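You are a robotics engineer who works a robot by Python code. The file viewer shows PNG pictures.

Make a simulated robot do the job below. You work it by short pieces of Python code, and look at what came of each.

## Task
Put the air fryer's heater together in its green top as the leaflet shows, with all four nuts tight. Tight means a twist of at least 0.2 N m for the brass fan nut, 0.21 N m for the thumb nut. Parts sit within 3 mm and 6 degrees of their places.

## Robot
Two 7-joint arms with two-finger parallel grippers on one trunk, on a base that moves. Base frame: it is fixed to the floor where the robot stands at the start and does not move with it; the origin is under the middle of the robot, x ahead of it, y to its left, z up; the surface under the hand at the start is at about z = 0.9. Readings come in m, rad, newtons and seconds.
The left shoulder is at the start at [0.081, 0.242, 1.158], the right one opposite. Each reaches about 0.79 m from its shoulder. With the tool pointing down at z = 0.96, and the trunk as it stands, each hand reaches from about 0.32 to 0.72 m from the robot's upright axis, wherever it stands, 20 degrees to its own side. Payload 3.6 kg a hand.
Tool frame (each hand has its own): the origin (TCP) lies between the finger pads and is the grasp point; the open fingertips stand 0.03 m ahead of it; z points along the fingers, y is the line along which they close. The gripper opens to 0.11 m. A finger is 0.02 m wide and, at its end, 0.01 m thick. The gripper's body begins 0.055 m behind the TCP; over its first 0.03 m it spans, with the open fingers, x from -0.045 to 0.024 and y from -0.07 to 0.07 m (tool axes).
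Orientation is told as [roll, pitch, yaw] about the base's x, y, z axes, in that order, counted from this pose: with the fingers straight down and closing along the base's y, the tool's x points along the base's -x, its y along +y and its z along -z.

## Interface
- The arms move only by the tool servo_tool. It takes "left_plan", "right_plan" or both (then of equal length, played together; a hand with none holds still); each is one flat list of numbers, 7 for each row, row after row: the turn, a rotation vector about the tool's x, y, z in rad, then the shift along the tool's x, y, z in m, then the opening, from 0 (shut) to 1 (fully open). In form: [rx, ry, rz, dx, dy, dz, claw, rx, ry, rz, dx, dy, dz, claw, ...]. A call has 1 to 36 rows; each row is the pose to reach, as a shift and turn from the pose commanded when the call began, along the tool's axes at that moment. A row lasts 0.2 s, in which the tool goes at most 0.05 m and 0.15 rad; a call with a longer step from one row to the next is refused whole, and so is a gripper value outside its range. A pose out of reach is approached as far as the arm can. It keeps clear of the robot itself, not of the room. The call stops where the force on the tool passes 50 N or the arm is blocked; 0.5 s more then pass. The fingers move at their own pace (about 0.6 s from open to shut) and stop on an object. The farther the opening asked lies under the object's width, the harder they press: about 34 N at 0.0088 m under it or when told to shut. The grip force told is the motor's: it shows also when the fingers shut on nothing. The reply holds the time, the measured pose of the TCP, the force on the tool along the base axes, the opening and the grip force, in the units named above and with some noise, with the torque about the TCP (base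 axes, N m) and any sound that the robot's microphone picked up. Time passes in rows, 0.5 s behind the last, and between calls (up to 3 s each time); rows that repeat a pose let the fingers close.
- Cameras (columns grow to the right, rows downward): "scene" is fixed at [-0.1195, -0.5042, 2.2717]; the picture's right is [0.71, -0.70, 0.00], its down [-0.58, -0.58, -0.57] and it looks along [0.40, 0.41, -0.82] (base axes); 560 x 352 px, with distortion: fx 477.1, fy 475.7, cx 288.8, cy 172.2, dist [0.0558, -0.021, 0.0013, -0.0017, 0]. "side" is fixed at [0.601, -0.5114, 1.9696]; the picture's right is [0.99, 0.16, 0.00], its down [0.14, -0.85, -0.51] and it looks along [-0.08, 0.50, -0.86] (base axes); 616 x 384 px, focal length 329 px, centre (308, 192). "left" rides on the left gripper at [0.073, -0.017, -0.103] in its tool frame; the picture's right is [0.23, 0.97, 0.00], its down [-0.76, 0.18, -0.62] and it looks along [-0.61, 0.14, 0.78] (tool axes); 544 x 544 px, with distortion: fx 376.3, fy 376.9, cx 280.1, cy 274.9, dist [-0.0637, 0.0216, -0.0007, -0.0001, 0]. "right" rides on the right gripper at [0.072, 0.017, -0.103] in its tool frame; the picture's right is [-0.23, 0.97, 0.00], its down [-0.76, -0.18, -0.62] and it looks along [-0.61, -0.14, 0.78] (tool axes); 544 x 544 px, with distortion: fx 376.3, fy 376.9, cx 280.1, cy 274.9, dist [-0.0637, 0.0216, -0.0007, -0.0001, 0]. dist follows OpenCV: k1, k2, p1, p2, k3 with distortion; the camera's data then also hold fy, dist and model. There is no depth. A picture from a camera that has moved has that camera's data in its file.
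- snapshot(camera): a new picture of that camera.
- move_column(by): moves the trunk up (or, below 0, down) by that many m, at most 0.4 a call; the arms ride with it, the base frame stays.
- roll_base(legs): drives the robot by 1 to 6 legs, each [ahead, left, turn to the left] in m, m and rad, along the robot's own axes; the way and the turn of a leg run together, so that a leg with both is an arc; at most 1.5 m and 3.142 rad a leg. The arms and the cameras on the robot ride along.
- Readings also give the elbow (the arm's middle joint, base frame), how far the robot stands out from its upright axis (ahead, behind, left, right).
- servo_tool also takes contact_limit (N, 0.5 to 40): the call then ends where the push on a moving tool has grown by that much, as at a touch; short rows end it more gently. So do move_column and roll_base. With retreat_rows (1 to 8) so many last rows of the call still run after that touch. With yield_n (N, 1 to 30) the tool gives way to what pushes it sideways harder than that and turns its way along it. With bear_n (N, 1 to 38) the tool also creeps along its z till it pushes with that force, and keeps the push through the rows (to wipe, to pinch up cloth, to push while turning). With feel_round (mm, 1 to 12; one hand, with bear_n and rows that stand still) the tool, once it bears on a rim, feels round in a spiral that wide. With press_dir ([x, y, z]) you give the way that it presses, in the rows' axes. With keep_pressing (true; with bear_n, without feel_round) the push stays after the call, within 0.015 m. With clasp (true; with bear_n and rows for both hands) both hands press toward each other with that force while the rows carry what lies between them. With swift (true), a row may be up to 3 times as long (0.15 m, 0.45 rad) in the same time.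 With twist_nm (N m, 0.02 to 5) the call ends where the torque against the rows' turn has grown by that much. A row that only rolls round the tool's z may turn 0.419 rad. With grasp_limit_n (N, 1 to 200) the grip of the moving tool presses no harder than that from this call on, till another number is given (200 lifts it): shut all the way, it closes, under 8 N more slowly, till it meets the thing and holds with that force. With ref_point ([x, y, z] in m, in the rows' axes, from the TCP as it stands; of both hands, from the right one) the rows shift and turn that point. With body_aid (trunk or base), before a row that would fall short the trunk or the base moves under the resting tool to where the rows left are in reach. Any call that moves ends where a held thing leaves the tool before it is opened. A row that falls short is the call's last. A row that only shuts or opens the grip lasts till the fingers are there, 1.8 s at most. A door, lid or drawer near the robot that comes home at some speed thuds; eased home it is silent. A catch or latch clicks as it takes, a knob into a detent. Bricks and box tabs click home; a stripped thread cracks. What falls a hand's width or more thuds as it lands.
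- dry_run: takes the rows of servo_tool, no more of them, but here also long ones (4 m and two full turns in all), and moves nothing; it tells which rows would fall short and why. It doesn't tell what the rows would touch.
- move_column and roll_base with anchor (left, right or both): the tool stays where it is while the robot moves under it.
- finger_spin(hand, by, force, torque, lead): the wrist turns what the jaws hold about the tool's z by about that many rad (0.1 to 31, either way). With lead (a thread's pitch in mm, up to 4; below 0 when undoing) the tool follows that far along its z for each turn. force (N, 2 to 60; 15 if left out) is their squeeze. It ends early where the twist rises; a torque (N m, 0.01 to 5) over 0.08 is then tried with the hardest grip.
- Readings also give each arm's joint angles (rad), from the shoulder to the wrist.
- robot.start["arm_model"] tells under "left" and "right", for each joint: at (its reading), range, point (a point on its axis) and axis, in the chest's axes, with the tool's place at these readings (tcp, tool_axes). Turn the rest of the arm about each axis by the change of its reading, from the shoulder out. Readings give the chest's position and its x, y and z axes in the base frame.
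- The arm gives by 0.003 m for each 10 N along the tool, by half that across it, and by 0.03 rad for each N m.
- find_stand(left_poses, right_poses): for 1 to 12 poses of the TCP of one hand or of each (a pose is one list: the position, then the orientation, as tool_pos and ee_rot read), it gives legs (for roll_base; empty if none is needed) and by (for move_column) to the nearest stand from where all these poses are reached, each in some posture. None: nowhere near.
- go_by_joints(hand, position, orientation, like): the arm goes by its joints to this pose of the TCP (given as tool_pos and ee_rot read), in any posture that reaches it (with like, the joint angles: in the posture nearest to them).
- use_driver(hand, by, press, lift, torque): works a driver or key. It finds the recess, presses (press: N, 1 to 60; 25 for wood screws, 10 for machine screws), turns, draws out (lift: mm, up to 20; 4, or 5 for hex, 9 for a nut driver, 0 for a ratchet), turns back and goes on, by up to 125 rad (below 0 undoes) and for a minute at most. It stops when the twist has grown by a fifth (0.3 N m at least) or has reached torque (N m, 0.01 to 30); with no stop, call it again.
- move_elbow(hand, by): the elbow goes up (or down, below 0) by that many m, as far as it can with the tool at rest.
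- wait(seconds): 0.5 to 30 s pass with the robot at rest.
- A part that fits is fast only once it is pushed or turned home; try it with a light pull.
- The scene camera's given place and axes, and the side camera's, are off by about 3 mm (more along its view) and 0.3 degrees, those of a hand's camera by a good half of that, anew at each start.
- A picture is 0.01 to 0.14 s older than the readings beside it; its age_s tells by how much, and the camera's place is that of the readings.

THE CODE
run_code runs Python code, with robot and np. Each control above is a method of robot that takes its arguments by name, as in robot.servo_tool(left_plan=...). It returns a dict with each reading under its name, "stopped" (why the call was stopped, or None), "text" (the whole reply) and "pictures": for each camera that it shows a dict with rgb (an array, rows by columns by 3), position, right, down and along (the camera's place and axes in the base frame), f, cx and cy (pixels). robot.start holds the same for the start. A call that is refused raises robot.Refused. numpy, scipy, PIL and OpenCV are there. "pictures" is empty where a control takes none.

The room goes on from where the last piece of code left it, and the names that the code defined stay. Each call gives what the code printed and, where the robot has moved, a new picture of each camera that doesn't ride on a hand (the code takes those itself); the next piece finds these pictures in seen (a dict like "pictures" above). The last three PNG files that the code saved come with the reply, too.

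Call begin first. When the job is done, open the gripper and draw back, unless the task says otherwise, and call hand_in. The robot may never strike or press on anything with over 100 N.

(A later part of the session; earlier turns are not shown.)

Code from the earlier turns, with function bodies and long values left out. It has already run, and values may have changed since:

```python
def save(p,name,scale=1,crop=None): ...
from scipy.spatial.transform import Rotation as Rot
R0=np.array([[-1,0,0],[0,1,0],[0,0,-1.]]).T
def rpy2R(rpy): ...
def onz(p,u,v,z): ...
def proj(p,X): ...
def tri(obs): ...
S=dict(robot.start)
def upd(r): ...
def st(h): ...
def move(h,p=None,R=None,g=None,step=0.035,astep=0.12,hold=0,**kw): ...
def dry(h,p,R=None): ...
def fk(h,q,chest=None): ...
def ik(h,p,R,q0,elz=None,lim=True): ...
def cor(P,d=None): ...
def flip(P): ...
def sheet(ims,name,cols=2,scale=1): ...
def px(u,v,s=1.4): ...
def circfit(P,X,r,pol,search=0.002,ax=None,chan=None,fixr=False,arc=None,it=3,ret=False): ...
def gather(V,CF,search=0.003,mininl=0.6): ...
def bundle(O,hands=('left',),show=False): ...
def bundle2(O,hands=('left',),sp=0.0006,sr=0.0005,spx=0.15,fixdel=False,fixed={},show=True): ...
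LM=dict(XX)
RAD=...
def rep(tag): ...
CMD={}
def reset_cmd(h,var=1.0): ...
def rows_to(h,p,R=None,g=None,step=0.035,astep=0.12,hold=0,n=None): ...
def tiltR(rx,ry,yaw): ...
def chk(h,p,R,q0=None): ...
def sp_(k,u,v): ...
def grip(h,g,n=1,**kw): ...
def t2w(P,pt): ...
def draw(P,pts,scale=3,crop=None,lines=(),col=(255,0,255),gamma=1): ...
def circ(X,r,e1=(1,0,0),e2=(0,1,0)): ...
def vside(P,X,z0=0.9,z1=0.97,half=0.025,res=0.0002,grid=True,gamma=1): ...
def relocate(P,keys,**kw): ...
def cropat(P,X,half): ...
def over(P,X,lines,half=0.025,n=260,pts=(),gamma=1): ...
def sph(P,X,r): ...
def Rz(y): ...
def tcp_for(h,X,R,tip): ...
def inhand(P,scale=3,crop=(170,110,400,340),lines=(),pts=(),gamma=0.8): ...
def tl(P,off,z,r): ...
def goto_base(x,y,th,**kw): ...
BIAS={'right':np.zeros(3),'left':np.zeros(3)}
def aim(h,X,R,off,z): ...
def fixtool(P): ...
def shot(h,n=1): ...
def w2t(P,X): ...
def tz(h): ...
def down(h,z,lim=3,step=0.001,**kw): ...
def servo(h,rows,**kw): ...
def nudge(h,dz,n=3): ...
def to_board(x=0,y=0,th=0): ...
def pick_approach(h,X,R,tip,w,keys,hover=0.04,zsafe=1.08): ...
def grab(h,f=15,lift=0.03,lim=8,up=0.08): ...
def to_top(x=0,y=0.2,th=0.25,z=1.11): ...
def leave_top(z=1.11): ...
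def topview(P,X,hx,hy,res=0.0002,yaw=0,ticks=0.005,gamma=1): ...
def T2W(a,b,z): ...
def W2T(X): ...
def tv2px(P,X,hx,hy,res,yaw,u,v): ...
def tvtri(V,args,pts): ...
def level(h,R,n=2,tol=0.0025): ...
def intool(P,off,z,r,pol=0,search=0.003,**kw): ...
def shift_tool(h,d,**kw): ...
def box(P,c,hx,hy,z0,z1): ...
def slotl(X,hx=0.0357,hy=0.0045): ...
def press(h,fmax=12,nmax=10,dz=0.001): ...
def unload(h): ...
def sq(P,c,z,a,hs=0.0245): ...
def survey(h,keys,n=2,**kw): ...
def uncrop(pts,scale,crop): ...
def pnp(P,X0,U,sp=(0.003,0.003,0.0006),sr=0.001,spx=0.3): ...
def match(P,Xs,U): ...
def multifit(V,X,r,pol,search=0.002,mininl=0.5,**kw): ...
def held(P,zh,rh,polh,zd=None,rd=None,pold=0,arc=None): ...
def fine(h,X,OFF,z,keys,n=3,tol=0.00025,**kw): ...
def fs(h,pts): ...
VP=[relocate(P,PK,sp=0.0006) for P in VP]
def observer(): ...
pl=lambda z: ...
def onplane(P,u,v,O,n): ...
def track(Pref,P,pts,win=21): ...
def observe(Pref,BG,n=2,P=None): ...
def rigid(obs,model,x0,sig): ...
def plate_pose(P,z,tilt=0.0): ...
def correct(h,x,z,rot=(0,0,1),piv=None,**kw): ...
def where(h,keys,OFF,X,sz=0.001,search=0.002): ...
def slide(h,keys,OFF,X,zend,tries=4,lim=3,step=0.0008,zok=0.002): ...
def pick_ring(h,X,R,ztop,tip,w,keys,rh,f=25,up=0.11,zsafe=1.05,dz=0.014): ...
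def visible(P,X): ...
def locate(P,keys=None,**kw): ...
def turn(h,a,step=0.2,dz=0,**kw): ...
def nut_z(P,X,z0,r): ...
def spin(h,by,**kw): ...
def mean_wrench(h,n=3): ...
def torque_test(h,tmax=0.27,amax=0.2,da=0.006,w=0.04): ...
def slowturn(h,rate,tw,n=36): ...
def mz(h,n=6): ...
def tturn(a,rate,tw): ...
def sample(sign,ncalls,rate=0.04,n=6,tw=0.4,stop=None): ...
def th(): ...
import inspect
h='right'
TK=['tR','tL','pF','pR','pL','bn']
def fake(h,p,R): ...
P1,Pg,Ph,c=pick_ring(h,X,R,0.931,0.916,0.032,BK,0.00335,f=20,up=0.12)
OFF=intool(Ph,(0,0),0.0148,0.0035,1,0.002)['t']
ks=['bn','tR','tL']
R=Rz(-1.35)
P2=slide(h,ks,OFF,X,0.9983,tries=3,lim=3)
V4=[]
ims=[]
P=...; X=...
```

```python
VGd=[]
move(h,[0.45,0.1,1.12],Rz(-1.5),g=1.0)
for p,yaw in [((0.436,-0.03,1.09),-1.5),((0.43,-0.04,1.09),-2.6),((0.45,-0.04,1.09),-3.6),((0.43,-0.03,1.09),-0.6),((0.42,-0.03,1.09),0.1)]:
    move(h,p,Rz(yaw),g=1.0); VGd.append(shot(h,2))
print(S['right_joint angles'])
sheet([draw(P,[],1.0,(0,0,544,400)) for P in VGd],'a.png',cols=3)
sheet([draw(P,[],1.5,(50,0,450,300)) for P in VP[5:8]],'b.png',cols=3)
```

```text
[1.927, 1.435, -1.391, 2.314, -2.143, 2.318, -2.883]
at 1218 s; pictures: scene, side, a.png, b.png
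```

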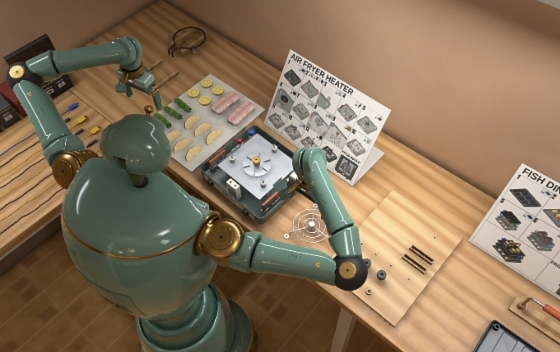

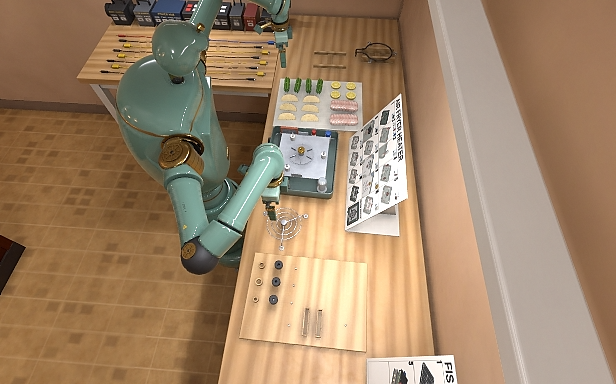

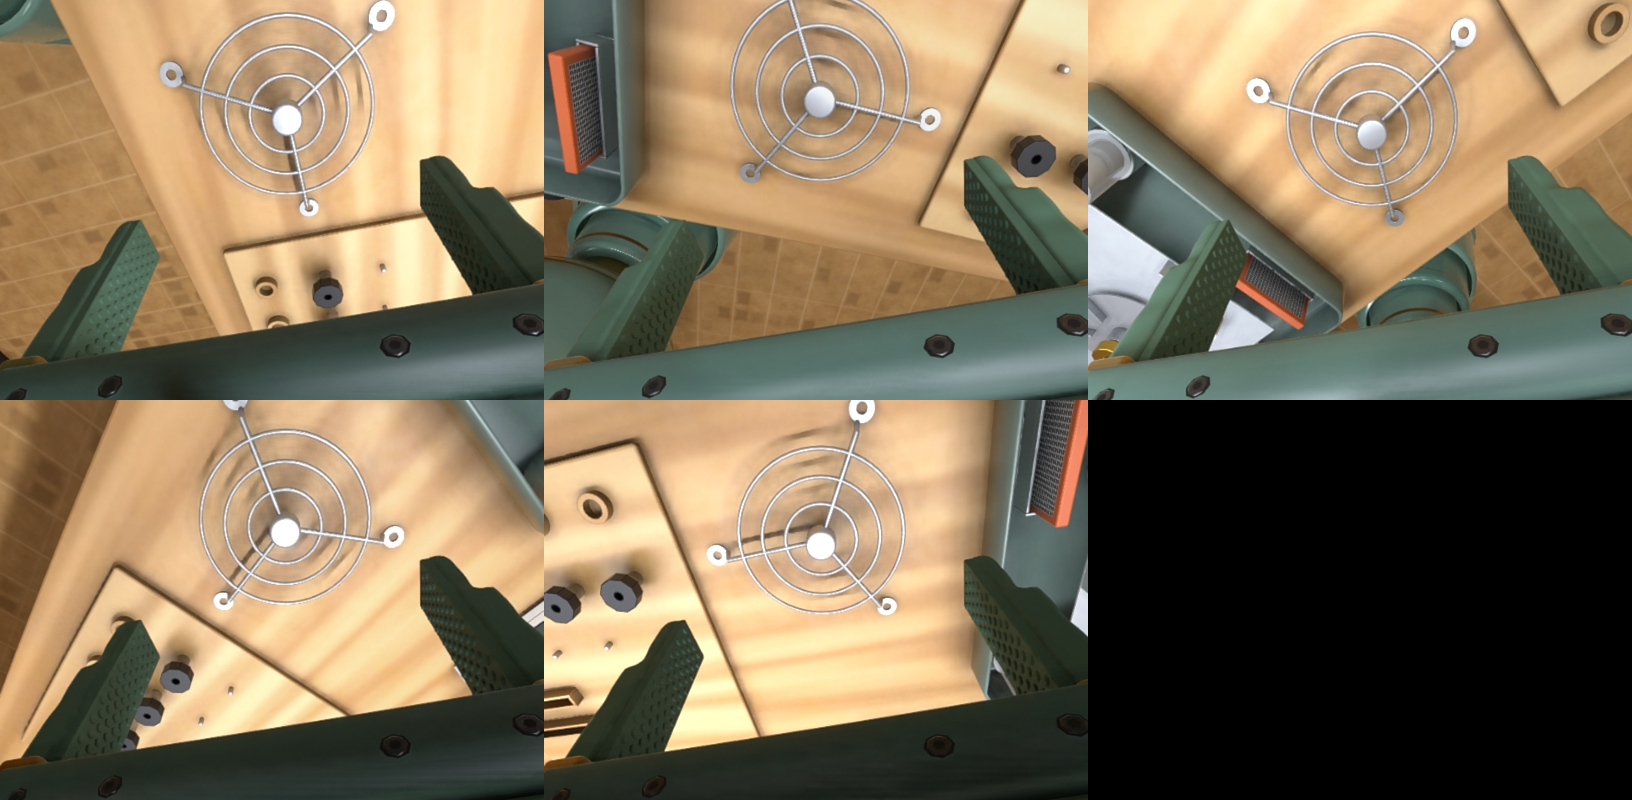

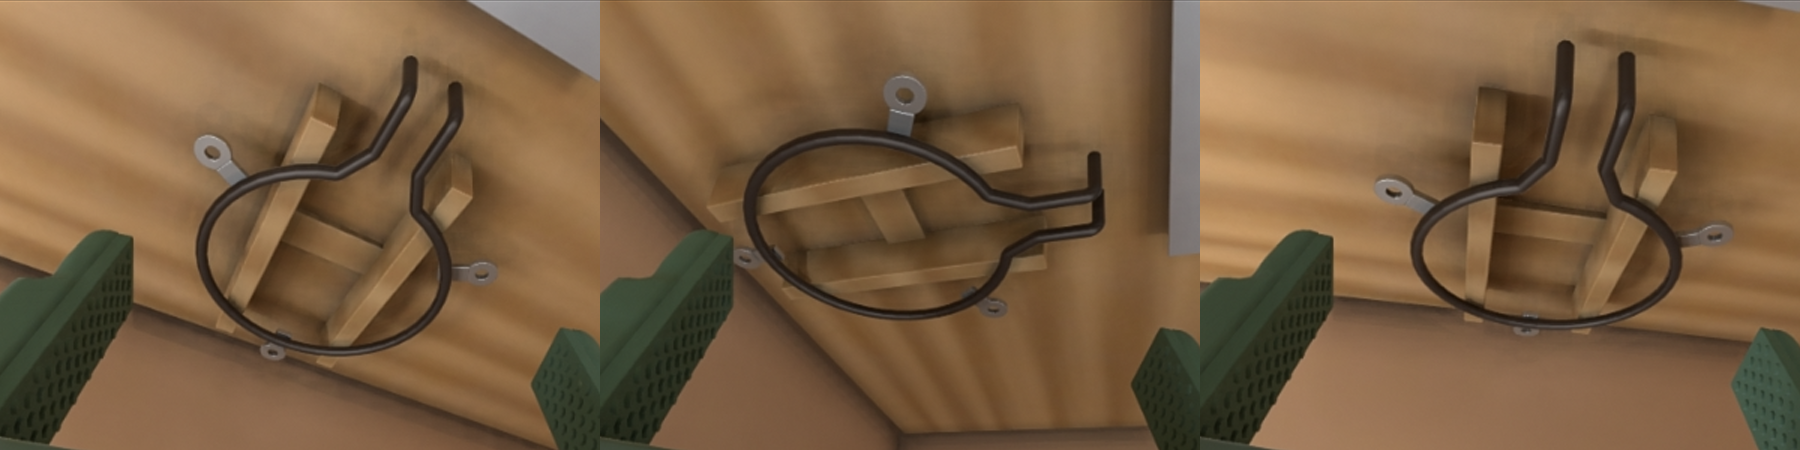

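```python
move(h,[0.48,0.08,1.13],Rz(-1.0),g=0.3)
goto_base(0.0,0.33,0.3); goto_base(0.03,0.345,-0.058)
h='left'; BIAS[h]=np.zeros(3); st(h); st('right'); print(S['left_joint angles'],[(k,S[k]) for k in S if 'elbow' in k or 'stands' in k])
for yaw in (0.087,0.087-np.pi,0.087-np.pi/2,0.087+np.pi/2):
    for p in([0.63,0.941,1.06],[0.63,0.941,0.95]):
        q,e,el=chk(h,p,Rz(yaw)); print(yaw,p,np.round(q,2),e,el)
print(robot.start['arm_model']['left']['range'])
```

```text
base [-0.0019, 0.3251, 0.302] None []
base [0.0344, 0.3452, -0.066] None []
left p [0.4701 0.6307 1.1221] rpy [ 0.007  0.    -0.065] F [0.2, 0.6, 0.8] M [0.02, 0.0, -0.01] w 0.1097 gf 0.2 stop None
right p [0.4345 0.0629 1.1303] rpy [-0.003  0.    -1.369] F [-0.4, 0.2, -0.3] M [-0.01, -0.01, -0.03] w 0.0327 gf 0.0 stop None
[2.51, 1.07, -2.093, 1.99, 2.604, -1.962, 1.473] [('left_elbow', [0.2689, 0.8373, 1.2879]), ('right_elbow', [0.2705, -0.1543, 1.2139]), ('stands out', [0.484, 0.293, 0.578, 0.553])]
0.087 [0.63, 0.941, 1.06] [ 1.89  0.76 -1.79  0.19  2.3  -1.91  0.2 ] 0.1127758361230779 [0.3744 0.7626 1.2158]
0.087 [0.63, 0.941, 0.95] [ 1.64  0.77 -1.64  0.19  2.18 -1.68  0.09] 0.10113020627820782 [0.3755 0.7633 1.1592]
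-3.054592653589793 [0.63, 0.941, 1.06] [ 1.88  0.76 -1.65  0.19  2.18 -1.93 -2.94] 0.1125060996304995 [0.3744 0.7626 1.2158]
-3.054592653589793 [0.63, 0.941, 0.95] [ 1.55  0.76 -0.95  0.23  1.6  -1.78 -3.  ] 0.10140972545206715 [0.3727 0.7669 1.1565]
-1.4837963267948966 [0.63, 0.941, 1.06] [ 1.89  0.76 -1.74  0.19  2.25 -1.92 -1.37] 0.11266686978968526 [0.3744 0.7626 1.2158]
-1.4837963267948966 [0.63, 0.941, 0.95] [ 1.66  0.76 -1.75  0.19  2.28 -1.67 -1.49] 0.1010311699421013 [0.3755 0.7633 1.1592]
1.6577963267948965 [0.63, 0.941, 1.06] [ 1.9   0.76 -1.87  0.19  2.37 -1.9   1.76] 0.11262419156229168 [0.3744 0.7626 1.2158]
1.6577963267948965 [0.63, 0.941, 0.95] [ 1.68  0.76 -1.91  0.19  2.42 -1.65  1.64] 0.10099027181947269 [0.3755 0.7633 1.1592]
[[-1.15192, 2.96706], [-0.40143, 2.56563], [-2.56563, 2.56563], [0.03491, 2.51327], [-2.86234, 2.86234], [-2.86234, 2.86234], [-3.00197, 3.00197]]
at 1225 s; pictures: scene, side
```

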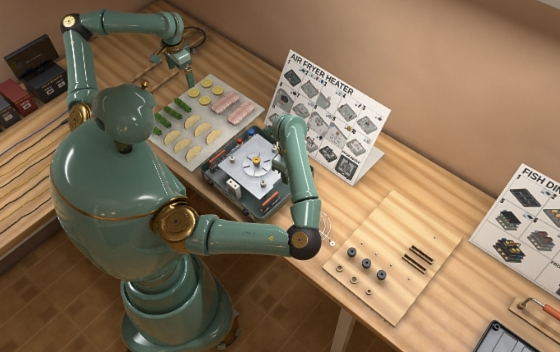

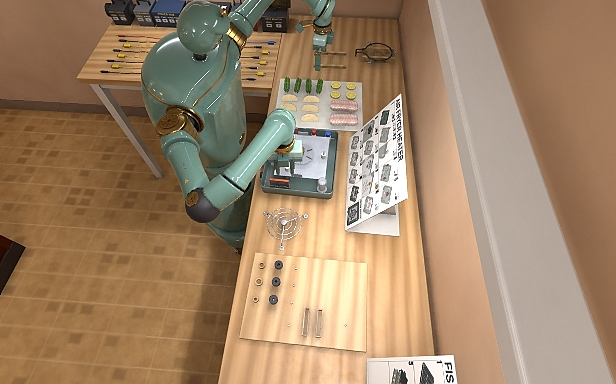

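```python
print([(k,S[k]) for k in S if 'chest' in k or 'column' in k or 'trunk' in k])
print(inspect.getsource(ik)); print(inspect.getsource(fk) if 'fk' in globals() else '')
def leanR(yaw,t,flip):
    # fingers lean forward (along heading yaw) by t; flip: camera on top
    return Rot.from_rotvec(-t*np.array([-np.sin(yaw),np.cos(yaw),0])).as_matrix()@Rz(yaw+(np.pi if flip else 0))
def R2rpy(R): return Rot.from_matrix(R@R0.T).as_euler('xyz')
print(leanR(0.087,0.6,True)[:,2],R2rpy(leanR(0.087,0.6,True)),np.abs(rpy2R(R2rpy(leanR(0.087,0.6,True)))-leanR(0.087,0.6,True)).max())
for t in (0,0.4,0.6,0.8):
    for flip in(False,True):
        R=leanR(0.087,t,flip); p=np.array([0.63,0.941,0.925])-0.02*R[:,2]
        q0=np.array(S['left_joint angles'])
        q,e,el=chk(h,p,R,q0); q2,e2,_=chk(h,p+[0,0,0.04],R,q)
        print(t,flip,np.round(q,2),round(e,3),round(e2,3),fs(h,[(p,R2rpy(R)),(p+[0,0,0.04],R2rpy(R))])[:150])
```

```text
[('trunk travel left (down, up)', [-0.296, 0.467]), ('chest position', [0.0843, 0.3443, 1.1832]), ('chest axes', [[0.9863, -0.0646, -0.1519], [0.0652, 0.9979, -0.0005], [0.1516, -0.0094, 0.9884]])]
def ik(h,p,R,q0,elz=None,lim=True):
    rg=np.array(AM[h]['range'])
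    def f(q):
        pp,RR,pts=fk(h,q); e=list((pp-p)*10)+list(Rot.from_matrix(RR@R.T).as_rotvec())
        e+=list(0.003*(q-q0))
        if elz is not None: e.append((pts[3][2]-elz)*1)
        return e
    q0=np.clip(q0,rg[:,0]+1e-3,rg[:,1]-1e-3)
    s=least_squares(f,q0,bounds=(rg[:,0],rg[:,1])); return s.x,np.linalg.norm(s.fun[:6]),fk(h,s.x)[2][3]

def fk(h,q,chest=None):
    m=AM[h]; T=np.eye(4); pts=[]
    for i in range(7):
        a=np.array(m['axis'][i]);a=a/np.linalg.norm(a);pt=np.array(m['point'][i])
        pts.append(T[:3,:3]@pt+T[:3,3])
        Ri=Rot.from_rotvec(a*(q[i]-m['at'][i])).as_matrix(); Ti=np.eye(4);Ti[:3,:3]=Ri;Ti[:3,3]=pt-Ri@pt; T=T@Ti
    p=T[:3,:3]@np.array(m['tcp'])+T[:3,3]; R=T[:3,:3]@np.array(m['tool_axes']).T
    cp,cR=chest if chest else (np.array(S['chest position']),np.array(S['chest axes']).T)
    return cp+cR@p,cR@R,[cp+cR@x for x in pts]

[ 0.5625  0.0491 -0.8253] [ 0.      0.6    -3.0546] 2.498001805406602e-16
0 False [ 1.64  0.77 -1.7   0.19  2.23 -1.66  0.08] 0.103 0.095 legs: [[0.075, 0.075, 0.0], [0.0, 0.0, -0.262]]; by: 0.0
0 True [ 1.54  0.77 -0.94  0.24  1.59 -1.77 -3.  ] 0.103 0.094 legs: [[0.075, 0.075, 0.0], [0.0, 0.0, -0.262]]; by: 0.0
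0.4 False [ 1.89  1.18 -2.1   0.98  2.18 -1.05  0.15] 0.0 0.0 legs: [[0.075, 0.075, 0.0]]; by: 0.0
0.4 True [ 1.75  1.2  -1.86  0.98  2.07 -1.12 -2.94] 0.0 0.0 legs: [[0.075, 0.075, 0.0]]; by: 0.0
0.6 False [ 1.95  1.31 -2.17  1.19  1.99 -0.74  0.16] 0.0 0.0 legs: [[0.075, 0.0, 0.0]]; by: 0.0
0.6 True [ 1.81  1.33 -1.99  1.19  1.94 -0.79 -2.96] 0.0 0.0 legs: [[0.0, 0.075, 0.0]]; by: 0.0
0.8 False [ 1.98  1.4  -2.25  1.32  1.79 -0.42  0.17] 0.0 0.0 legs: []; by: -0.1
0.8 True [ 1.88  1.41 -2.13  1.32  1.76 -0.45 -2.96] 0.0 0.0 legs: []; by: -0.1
at 1225 s; pictures: scene, side
```

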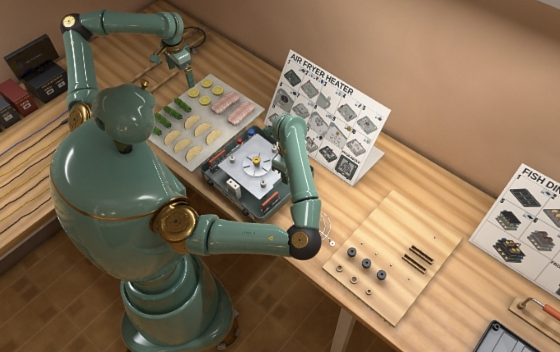

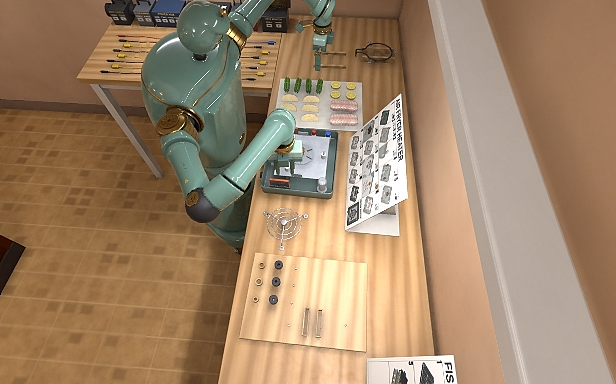

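```python
def uvB(i,u,v): return (cor(VP[5+i]),(u-600*i+0.5)/1.5-0.5+50,(v+0.5)/1.5-0.5)
pts={'bendR':[(410,90),(1097,193),(1565,103)],'bendL':[(456,115),(1097,231),(1626,112)],'kinkR':[(373,156),(1030,204),(1551,162)],'kinkL':[(417,176),(1036,236),(1606,168)],'ringR':[(335,174),(990,196),(1522,187)],'ringL':[(418,208),(1007,258),(1618,202)]}
HC=np.array([0.719,0.949,0]); HY=0.087
for k,v in pts.items():
    X,e=tri([uvB(i,*v[i]) for i in range(3)]); d=X-HC; print(k,X,e,np.round([d[0]*np.cos(HY)+d[1]*np.sin(HY),-d[0]*np.sin(HY)+d[1]*np.cos(HY)],4))
for t in(0.4,0.5,0.6):
    R=leanR(0.087,t,True); p=np.array([0.63,0.941,0.928])-0.0215*R[:,2]
    P=fake(h,p,R); print(t,np.round(proj(P,np.array([[0.6828,0.8726,0.926],[0.6695,1.0184,0.926],[0.804,0.957,0.926],[0.6105,0.9292,0.905],[0.719,0.949,0.938]]))).tolist())
print(dry(h,[0.47,0.70,1.12],Rz(-1.6)))
```

```text
bendR [0.6098 0.9288 0.9311] [0.86, 0.62, 1.19] [-0.1105 -0.0107]
bendL [0.6084 0.9504 0.9314] [1.66, 1.53, 0.24] [-0.11   0.011]
kinkR [0.6402 0.9319 0.9312] [0.75, 0.81, 0.1] [-0.08   -0.0102]
kinkL [0.6388 0.954  0.9299] [0.3, 0.06, 0.3] [-0.0795  0.012 ]
ringR [0.6571 0.9235 0.9319] [0.7, 0.33, 0.62] [-0.0639 -0.02  ]
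ringL [0.6531 0.9646 0.9324] [1.75, 1.52, 0.39] [-0.0643  0.0213]
0.4 [[490.0, 140.0], [97.0, 43.0], [426.0, -475.0], [290.0, 263.0], [347.0, -62.0]]
0.5 [[483.0, 142.0], [101.0, 49.0], [391.0, -337.0], [290.0, 269.0], [340.0, -48.0]]
0.6 [[475.0, 145.0], [106.0, 55.0], [369.0, -249.0], [290.0, 274.0], [334.0, -33.0]]
every row is in reach
at 1225 s; pictures: scene, side
```

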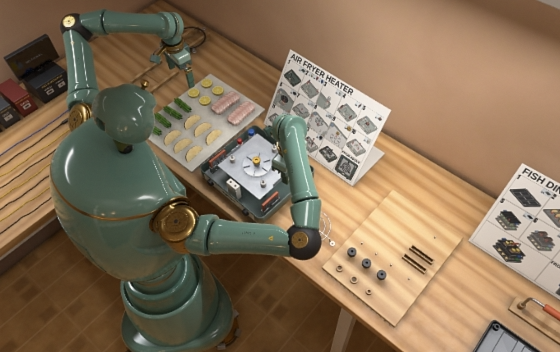

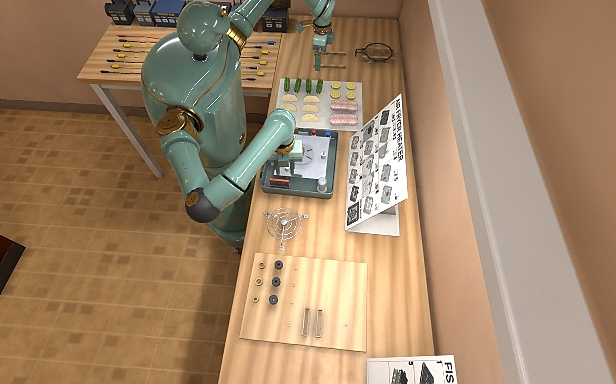

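```python
LT=0.5; R=leanR(0.087,LT,True)
move(h,[0.49,0.72,1.12],Rz(-1.6),g=0.6); print(S['left_joint angles'])
print(dry(h,[0.55,0.85,1.08],leanR(0.4,LT,True)))
move(h,[0.55,0.85,1.08],leanR(0.4,LT,True)); st(h); print(S['left_joint angles'])
for p in([0.62,0.94,1.04],[0.615,0.94,0.95]): print(dry(h,p,R))
save(shot(h),'a.png',1.4)
```

```text
[2.229, 1.255, -1.766, 1.827, 2.609, -2.265, -0.133]
every row is in reach
left p [0.5492 0.8513 1.0811] rpy [-0.003  0.498 -2.74 ] F [0.9, -0.9, 0.7] M [0.02, -0.02, 0.02] w 0.0659 gf 0.1 stop None
[1.873, 1.492, -1.515, 1.787, 1.794, -1.686, -1.869]
every row is in reach
every row is in reach
at 1231 s; pictures: scene, side, a.png
```

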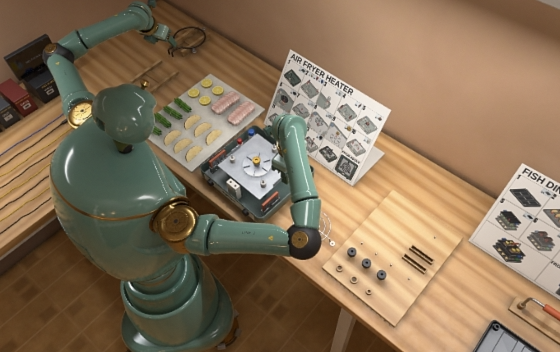

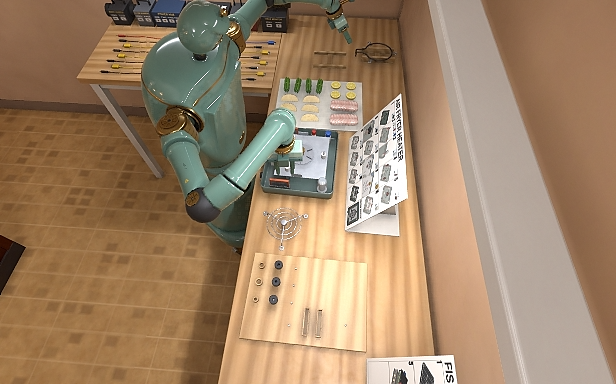

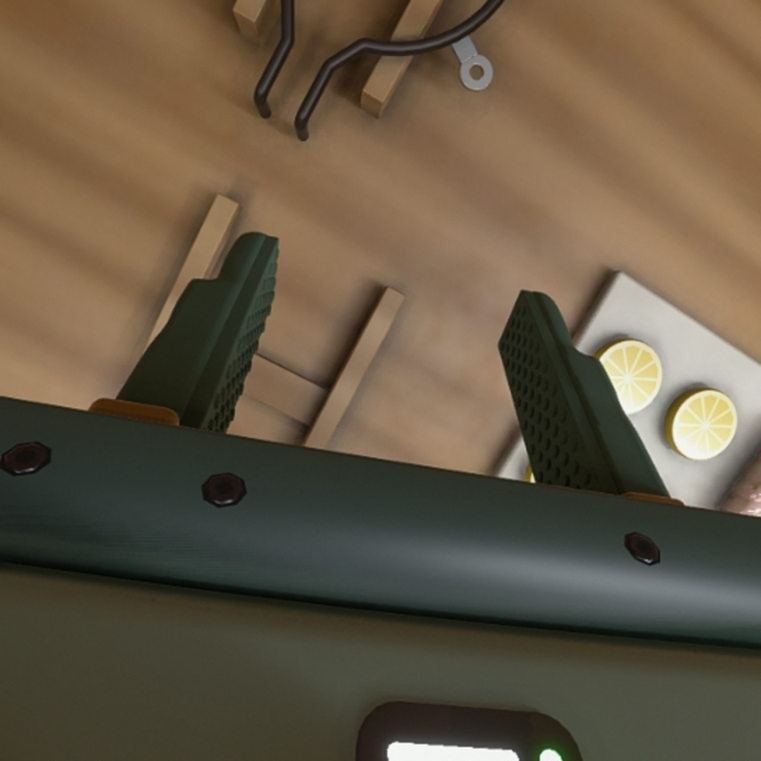

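```python
VH=[]
for p,Rv in [([0.65,0.90,1.08],leanR(0.45,0.7,True)),([0.66,0.93,1.07],leanR(0.2,0.75,True)),([0.62,0.96,1.05],leanR(0.1,0.6,True)),([0.62,0.90,1.02],leanR(0.3,0.5,True)),([0.615,0.94,1.01],R)]:
    t=dry(h,p,Rv)
    if 'every row' not in t: print(t[:200]); continue
    move(h,p,Rv,g=0.5,hold=1); VH.append(shot(h,3)); print(S['left_joint angles'],S['left_elbow'])
sheet([draw(P,[],1.0,(0,0,544,400)) for P in VH],'a.png',cols=3)
```

```text
[1.775, 1.288, -1.489, 1.395, 1.52, -1.344, -2.077] [0.2555, 0.8671, 1.1854]
[1.7, 1.307, -1.438, 1.225, 1.674, -1.098, -2.623] [0.2501, 0.8683, 1.1808]
[1.674, 1.36, -1.414, 1.143, 1.899, -1.251, -2.854] [0.2319, 0.8775, 1.1782]
[1.662, 1.323, -1.47, 1.36, 1.723, -1.36, -2.316] [0.2432, 0.8711, 1.1748]
[1.604, 1.328, -1.421, 1.164, 1.901, -1.286, -2.803] [0.2409, 0.8711, 1.174]
at 1236 s; pictures: scene, side, a.png
```

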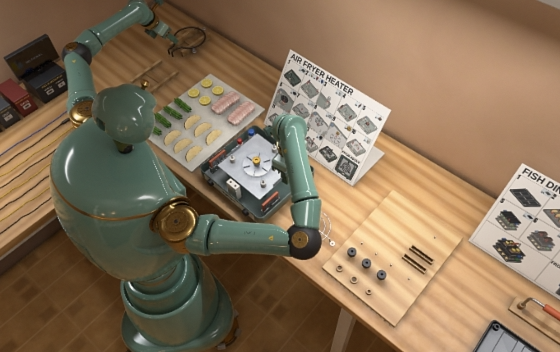

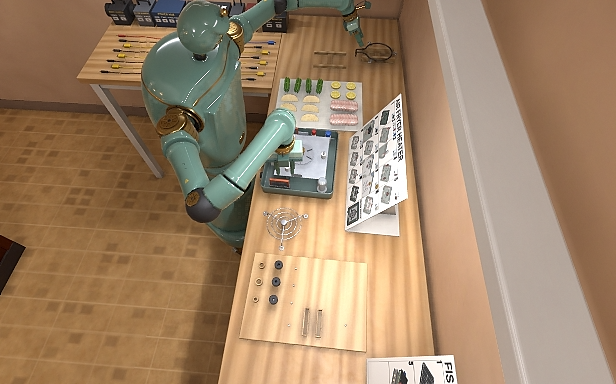

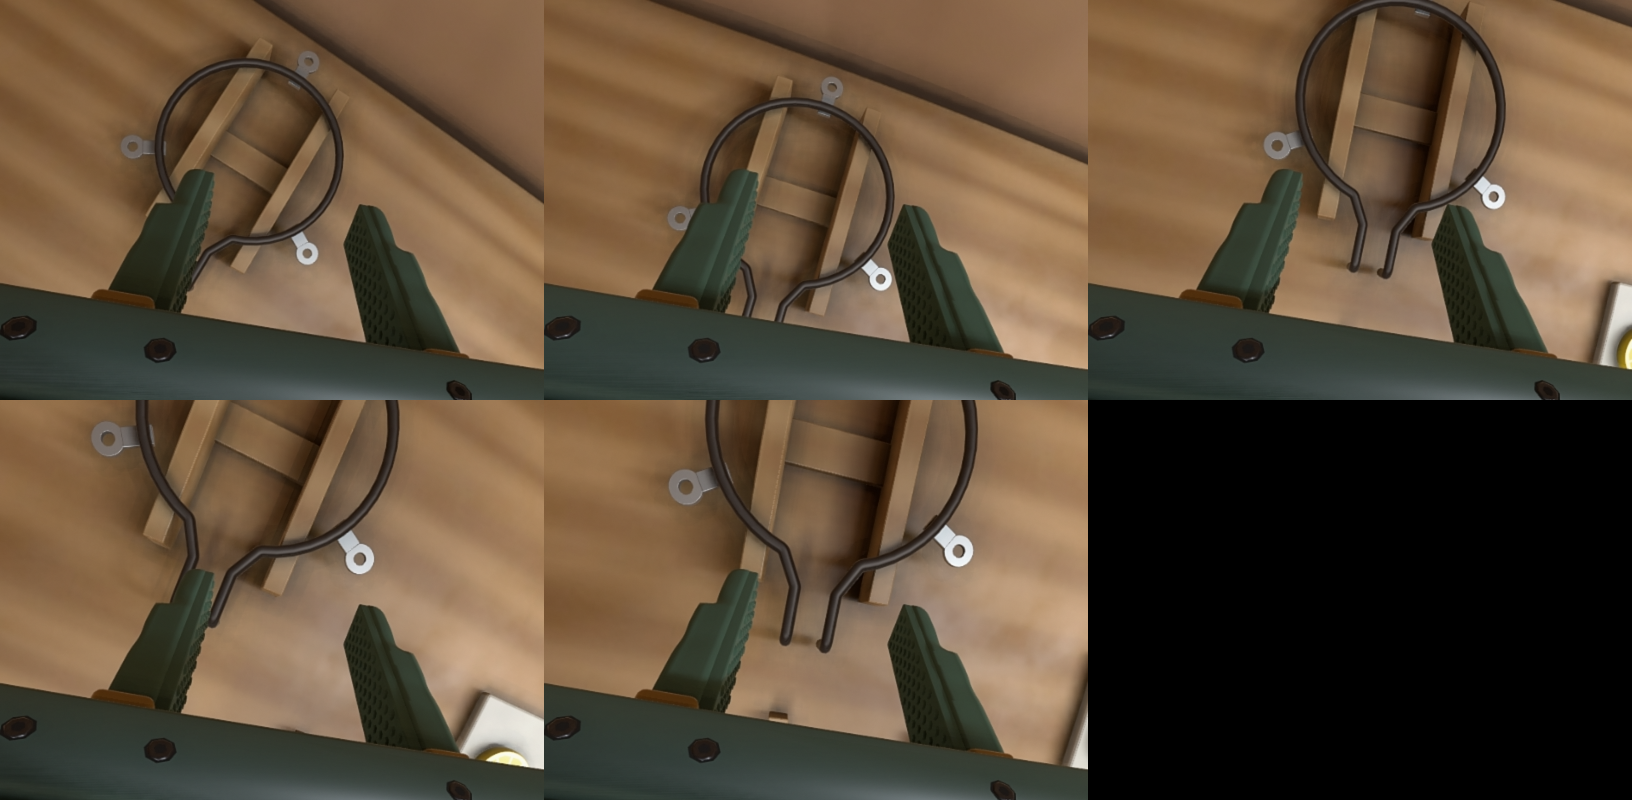

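```python
E0={'hR':[0.6828,0.8726,0.926],'hL':[0.6695,1.0184,0.926],'hF':[0.804,0.957,0.926]}
ims=[];HE={}
for k,X in E0.items():
    ob=[]
    for P in VH+[cor(Q) for Q in VP[5:8]]:
        if not visible(P,X): continue
        c=circfit(P,X,0.0084,0,0.004,fixr=True)
        if c is None: continue
        c1=circfit(P,c['X'],0.0084,0,0.0012); c2=circfit(P,c['X'],0.0036,0,0.0012)
        if c1 is None or c2 is None: continue
        print(k,np.round(c1['X'][:2],4),round(c1['r']*1000,2),round(c1['inl'],2),np.round(c2['X'][:2],4),round(c2['r']*1000,2),round(c2['inl'],2))
        if c1['inl']>0.5: ob.append((P,*c1['uv']))
        ims.append(over(P,c1['X'],[circ(c1['X'],c1['r']),circ(c2['X'],c2['r'])],0.016,n=180))
    HE[k],e=tri(ob); print('==',k,HE[k],e)
sheet(ims,'a.png',cols=8)
```

```text
hR [0.6833 0.8717] 8.32 0.85 [0.6833 0.8717] 3.63 1.0
hR [0.6844 0.8755] 7.52 0.25 [0.6841 0.8767] 2.94 0.29
hR [0.6841 0.8755] 7.27 0.26 [0.6827 0.8759] 4.27 0.26
hR [0.6839 0.8728] 8.38 0.86 [0.6838 0.8728] 3.68 1.0
hR [0.6827 0.8723] 8.39 0.85 [0.6827 0.8723] 3.65 1.0
hR [0.6831 0.8725] 8.42 0.86 [0.6832 0.8726] 3.53 0.97
hR [0.6829 0.8728] 8.55 0.89 [0.683  0.8728] 3.52 1.0
hR [0.6835 0.8718] 8.2 0.57 [0.6839 0.8717] 3.54 0.67
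== hR [0.6831 0.8723 0.9263] [0.61, 0.9, 0.41, 0.29, 0.38, 0.45]
hL [0.6691 1.0144] 8.44 0.26 [0.6688 1.0157] 4.7 0.35
hL [0.6699 1.0195] 8.37 0.72 [0.67   1.0195] 3.56 1.0
hL [0.6701 1.0195] 8.47 0.88 [0.6701 1.0196] 3.57 1.0
hL [0.6705 1.0206] 8.43 0.85 [0.6705 1.0207] 3.61 1.0
hL [0.6695 1.0202] 8.45 0.85 [0.6695 1.0203] 3.64 1.0
hL [0.6708 1.0152] 8.13 0.35 [0.6698 1.0144] 2.91 0.35
hL [0.6714 1.0158] 7.95 0.31 [0.6701 1.0164] 3.87 0.35
hL [0.6706 1.0193] 8.72 0.6 [0.6705 1.0192] 3.44 0.75
== hL [0.6699 1.0196 0.9267] [0.26, 0.24, 0.78, 0.71, 0.65]
hF [0.7998 0.9582] 8.68 0.29 [0.7989 0.9585] 2.95 0.33
hF [0.8045 0.9568] 8.39 0.75 [0.8044 0.9569] 3.59 1.0
hF [0.8043 0.9575] 8.5 0.64 [0.8042 0.9575] 3.2 0.71
hF [0.8048 0.9576] 8.85 0.54 [0.8044 0.9576] 3.25 0.78
hF [0.8055 0.9569] 8.69 0.61 [0.8056 0.9569] 3.37 0.62
== hF [0.8041 0.9569 0.9266] [0.15, 0.51, 0.15, 0.26]
at 1236 s; pictures: a.png
```

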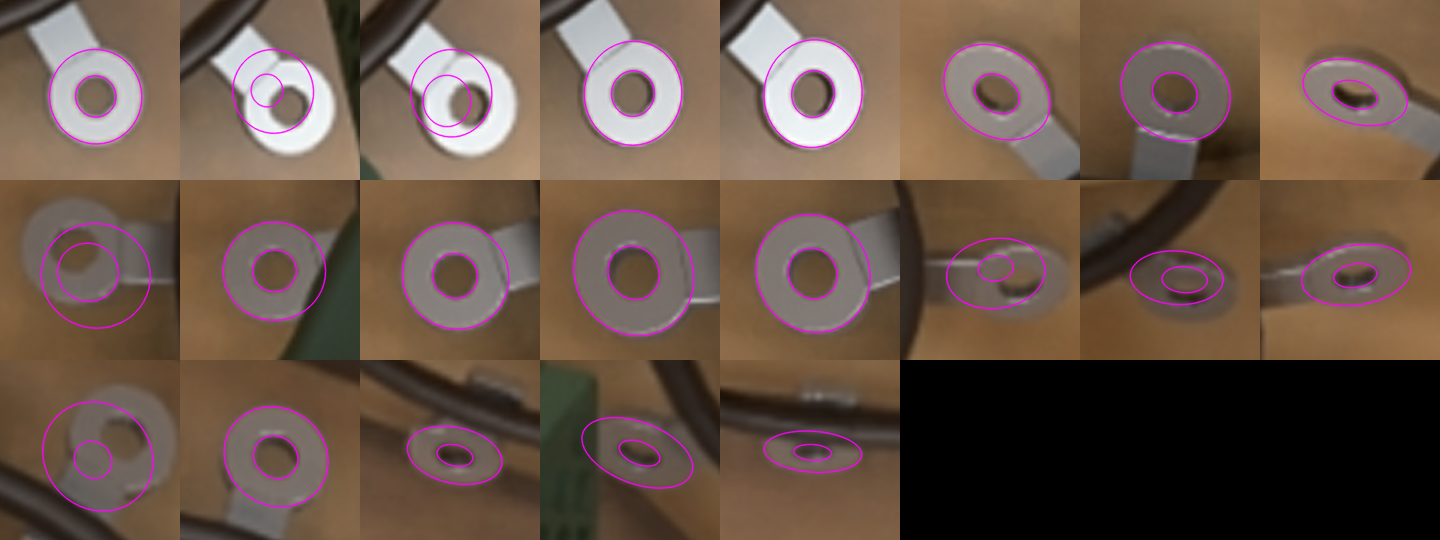

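```python
for k in HE:
    LM[k]=HE[k].copy(); LM[k][2]=0.9265; RAD[k]=(0.0084,0); LM[k+'i']=LM[k].copy(); RAD[k+'i']=(0.0036,0)
HK=['hR','hL','hRi','hLi']
HC=np.mean([LM[k] for k in('hR','hL','hF')],0); d=LM['hL']-LM['hR']; HY=np.arctan2(-d[0],d[1]); print(HC,HY)
def H2W(a,b,z): return np.array([HC[0]+a*np.cos(HY)-b*np.sin(HY),HC[1]+a*np.sin(HY)+b*np.cos(HY),z])
def neck(F,z=0.931): return [np.array([F(-0.110,s*0.011,z-0.026),F(-0.110,s*0.011,z),F(-0.080,s*0.011,z),F(-0.064,s*0.0205,z)]) for s in(1,-1)]
R=leanR(HY,LT,True); pG=H2W(-0.1048,0,0.949)
move(h,pG+[0,0,0.04]-BIAS[h],R,g=0.042/0.11); level(h,R)
Ps=survey(h,HK,2,verbose=True,search=0.002)
move(h,pG+[0,0,0.018]-BIAS[h],R,step=0.006,contact_limit=4)
Ps2=survey(h,HK,1,verbose=True,search=0.002)
sheet([draw(P,[],1.5,(0,0,544,400),neck(H2W)) for P in(Ps[0],Ps2[0])],'a.png'); print(S['left_joint angles'])
```

```text
[0.719  0.9496 0.9265] 0.089218832595888
rpy [-0.001, 0.498, -3.054]
['hR', 'hL', 'hRi', 'hLi'] [-0.01 -0.   -0.05 -0.02 -0.03 -0.02  0.08  0.04]
['hR', 'hL', 'hRi', 'hLi'] [-0.03 -0.04 -0.04 -0.02 -0.04 -0.    0.1   0.05]
true-cmd [[0.27, -0.41, -1.21], [0.11, 0.44, -2.05]]
['hR', 'hL', 'hRi', 'hLi'] [-0.02 -0.02 -0.06 -0.06  0.04  0.03  0.05  0.06]
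true-cmd [[-0.18, 0.57, -1.28]]
[1.548, 1.319, -1.499, 1.143, 1.895, -1.134, -2.866]
at 1239 s; pictures: scene, side, a.png
```

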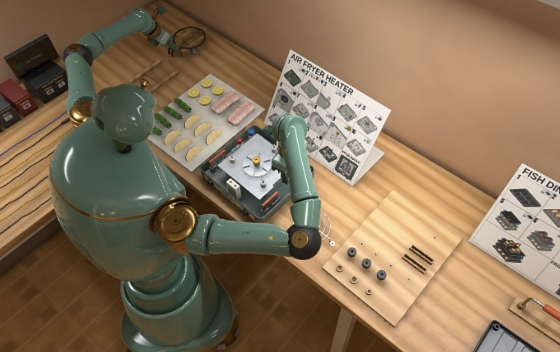

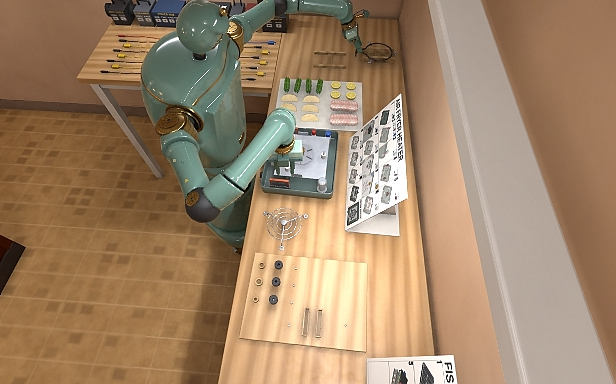

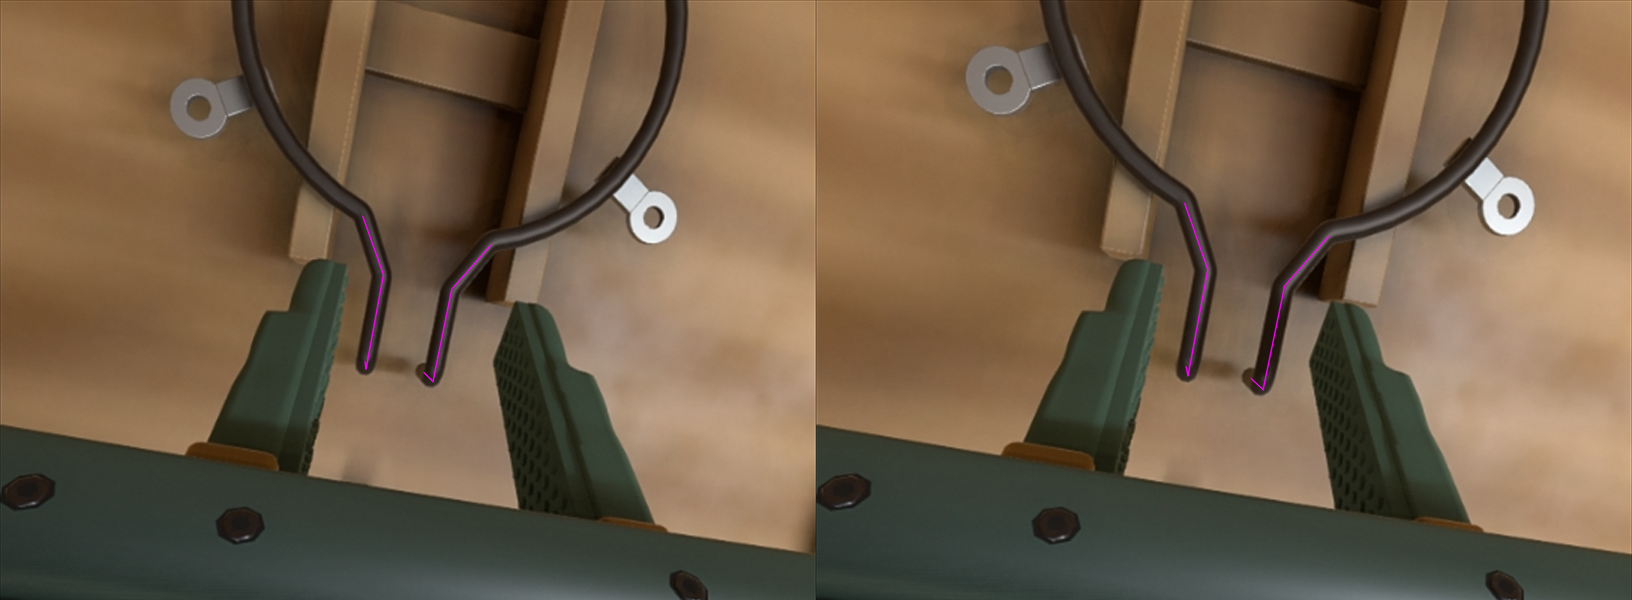

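```python
def W2H(X): d=np.array(X)-HC; return np.array([d[0]*np.cos(HY)+d[1]*np.sin(HY),-d[0]*np.sin(HY)+d[1]*np.cos(HY),X[2]])
for u,v in[(289,253),(333,259),(505,300),(540,302)]: print(W2H(onz(Ps[0],*px(u,v,1.5),0.928)))
pG=H2W(-0.106,0,0.949)
move(h,pG+[0,0,0.018]-BIAS[h],R,g=0.037/0.11)
r=move(h,pG-BIAS[h],R,step=0.003,contact_limit=3); st(h)
P1=relocate(shot(h,2),HK,search=0.002,sp=np.array([0.003,0.003,0.002]),verbose=True); print(W2H(P1['tool'][0]),P1['off'])
save(draw(P1,[],2,(0,0,544,400),neck(H2W)),'a.png')
```

```text
[-0.0793  0.0407  0.928 ]
[-0.0783  0.0271  0.928 ]
[-0.0798 -0.0296  0.928 ]
[-0.078  -0.0413  0.928 ]
left p [0.6138 0.9406 0.9487] rpy [ 0.     0.498 -3.054] F [-0.7, -0.6, -0.9] M [0.02, -0.01, -0.01] w 0.0369 gf 0.1 stop None
['hR', 'hL', 'hRi', 'hLi'] [-0.02  0.   -0.1  -0.11  0.02 -0.02  0.09  0.13]
[-0.1063  0.0003  0.9483] [-0.0002  0.0002 -0.0004 -0.0001 -0.      0.0003]
at 1241 s; pictures: scene, side, a.png
```

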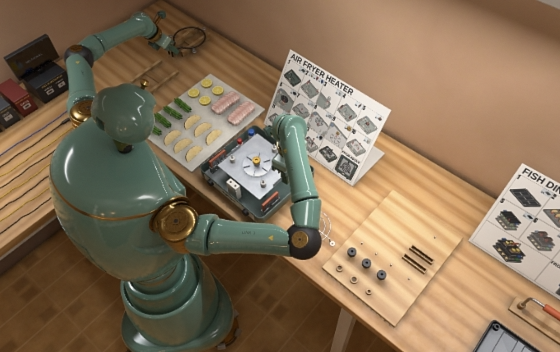

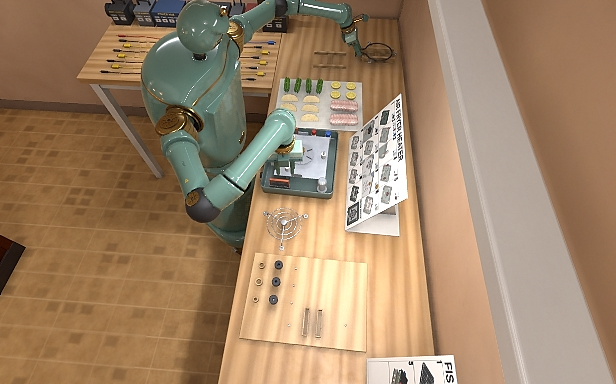

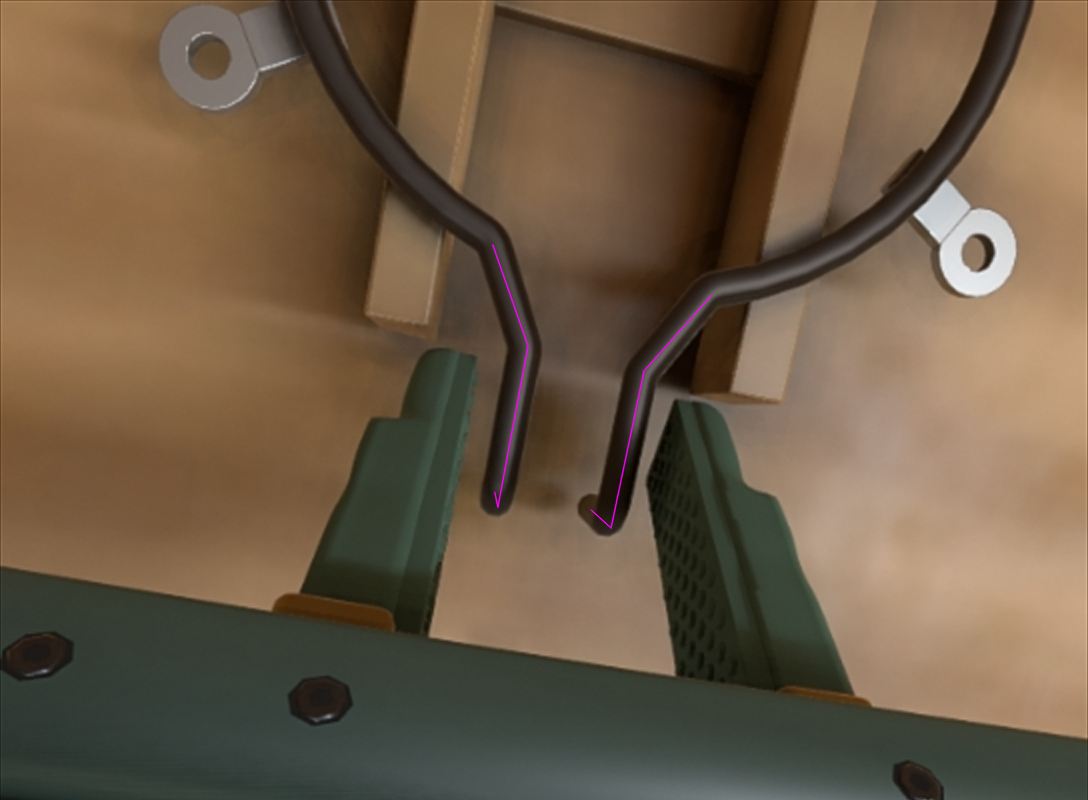

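```python
def eyes_in_tool(P,ET,search=0.0025):
    """ET: dict of eye centres in the tool frame; plane axes from HAX (tool frame)"""
    out={}; tR=P['tool'][1]; ax=(tR@HAX[0],tR@HAX[1])
    for k,t in ET.items():
        X=t2w(P,t); c=circfit(P,X,0.0084,0,search,ax=ax,fixr=True)
        if c is None: out[k]=None; continue
        c=circfit(P,c['X'],0.0084,0,0.001,ax=ax); 
        if c is None: out[k]=None; continue
        ci=circfit(P,c['X'],0.0036,0,0.001,ax=ax); c['t']=w2t(P,c['X']); d=c['t']-t
        c['d']=np.array([d@HAX[0],d@HAX[1]]); out[k]=c
        print('  ',k,'shift',np.round(c['d']*1000,2),'r',round(c['r']*1000,2),round(c['inl'],2),'uv',np.round(c['uv'],1),'inner',None if ci is None else (np.round(ci['uv'],1),round(ci['r']*1000,2),round(ci['inl'],2)))
    return out
tR_=P1['tool'][1]; HAX=(tR_.T@np.array([np.cos(HY),np.sin(HY),0]),tR_.T@np.array([-np.sin(HY),np.cos(HY),0]))
ET={k:w2t(P1,LM[k]) for k in('hR','hL')}
eyes_in_tool(P1,ET)
grip(h,0,1,grasp_limit_n=12); st(h); grip(h,0,2,grasp_limit_n=200); st(h); Pg=shot(h,2); eg=eyes_in_tool(Pg,ET)
r=move(h,CMD[h][0]+[0,0,0.008],step=0.002,hold=4); st(h); Ph=shot(h,2); eh=eyes_in_tool(Ph,ET)
upd(robot.wait(seconds=3)); st(h); Ph2=shot(h,2); eh=eyes_in_tool(Ph2,ET)
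sheet([draw(P,[],1.5,(0,0,544,400),[circ(t2w(P,t),0.0084) for t in ET.values()]) for P in(Pg,Ph2)],'a.png')
```

```text
hR shift [-0.   -0.01] r 8.35 0.83 uv [488.5 125.9] inner (array([488.5, 125.9]), 3.65, 1.0)
   hL shift [-0.01 -0.04] r 8.39 0.72 uv [104.4  28.3] inner (array([104.2,  28.1]), 3.62, 1.0)
left p [0.6148 0.9398 0.9494] rpy [-0.003  0.501 -3.057] F [0.8, 0.0, 0.1] M [0.06, -0.01, 0.01] w 0.0284 gf 9.5 stop None
left p [0.6147 0.9398 0.9494] rpy [-0.003  0.501 -3.057] F [0.2, -0.1, 1.9] M [0.0, 0.0, 0.0] w 0.028 gf 33.8 stop None
   hR shift [-0.38  0.91] r 8.3 0.83 uv [486.3 126.3] inner (array([486.2, 126.3]), 3.67, 1.0)
   hL shift [-1.15  0.03] r 8.32 0.83 uv [103.8  31.7] inner (array([103.6,  31.5]), 3.59, 1.0)
left p [0.6132 0.9393 0.9577] rpy [-0.002  0.496 -3.056] F [-0.3, -0.5, -2.1] M [-0.01, 0.16, 0.0] w 0.028 gf 33.7 stop None
   hR shift [-0.37  0.93] r 8.3 0.83 uv [486.3 126.3] inner (array([486.1, 126.3]), 3.67, 1.0)
   hL shift [-1.18  0.02] r 8.28 0.83 uv [103.8  31.8] inner (array([103.6,  31.6]), 3.6, 1.0)
left p [0.6131 0.9393 0.9576] rpy [-0.002  0.496 -3.056] F [-0.2, -0.1, -1.0] M [-0.04, 0.11, -0.01] w 0.028 gf 33.3 stop None
   hR shift [-0.35  0.95] r 8.29 0.83 uv [486.2 126.2] inner (array([486.1, 126.2]), 3.67, 0.99)
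   hL shift [-1.21  0.02] r 8.28 0.83 uv [103.8  31.9] inner (array([103.6,  31.6]), 3.6, 1.0)
at 1248 s; pictures: scene, side, a.png
```

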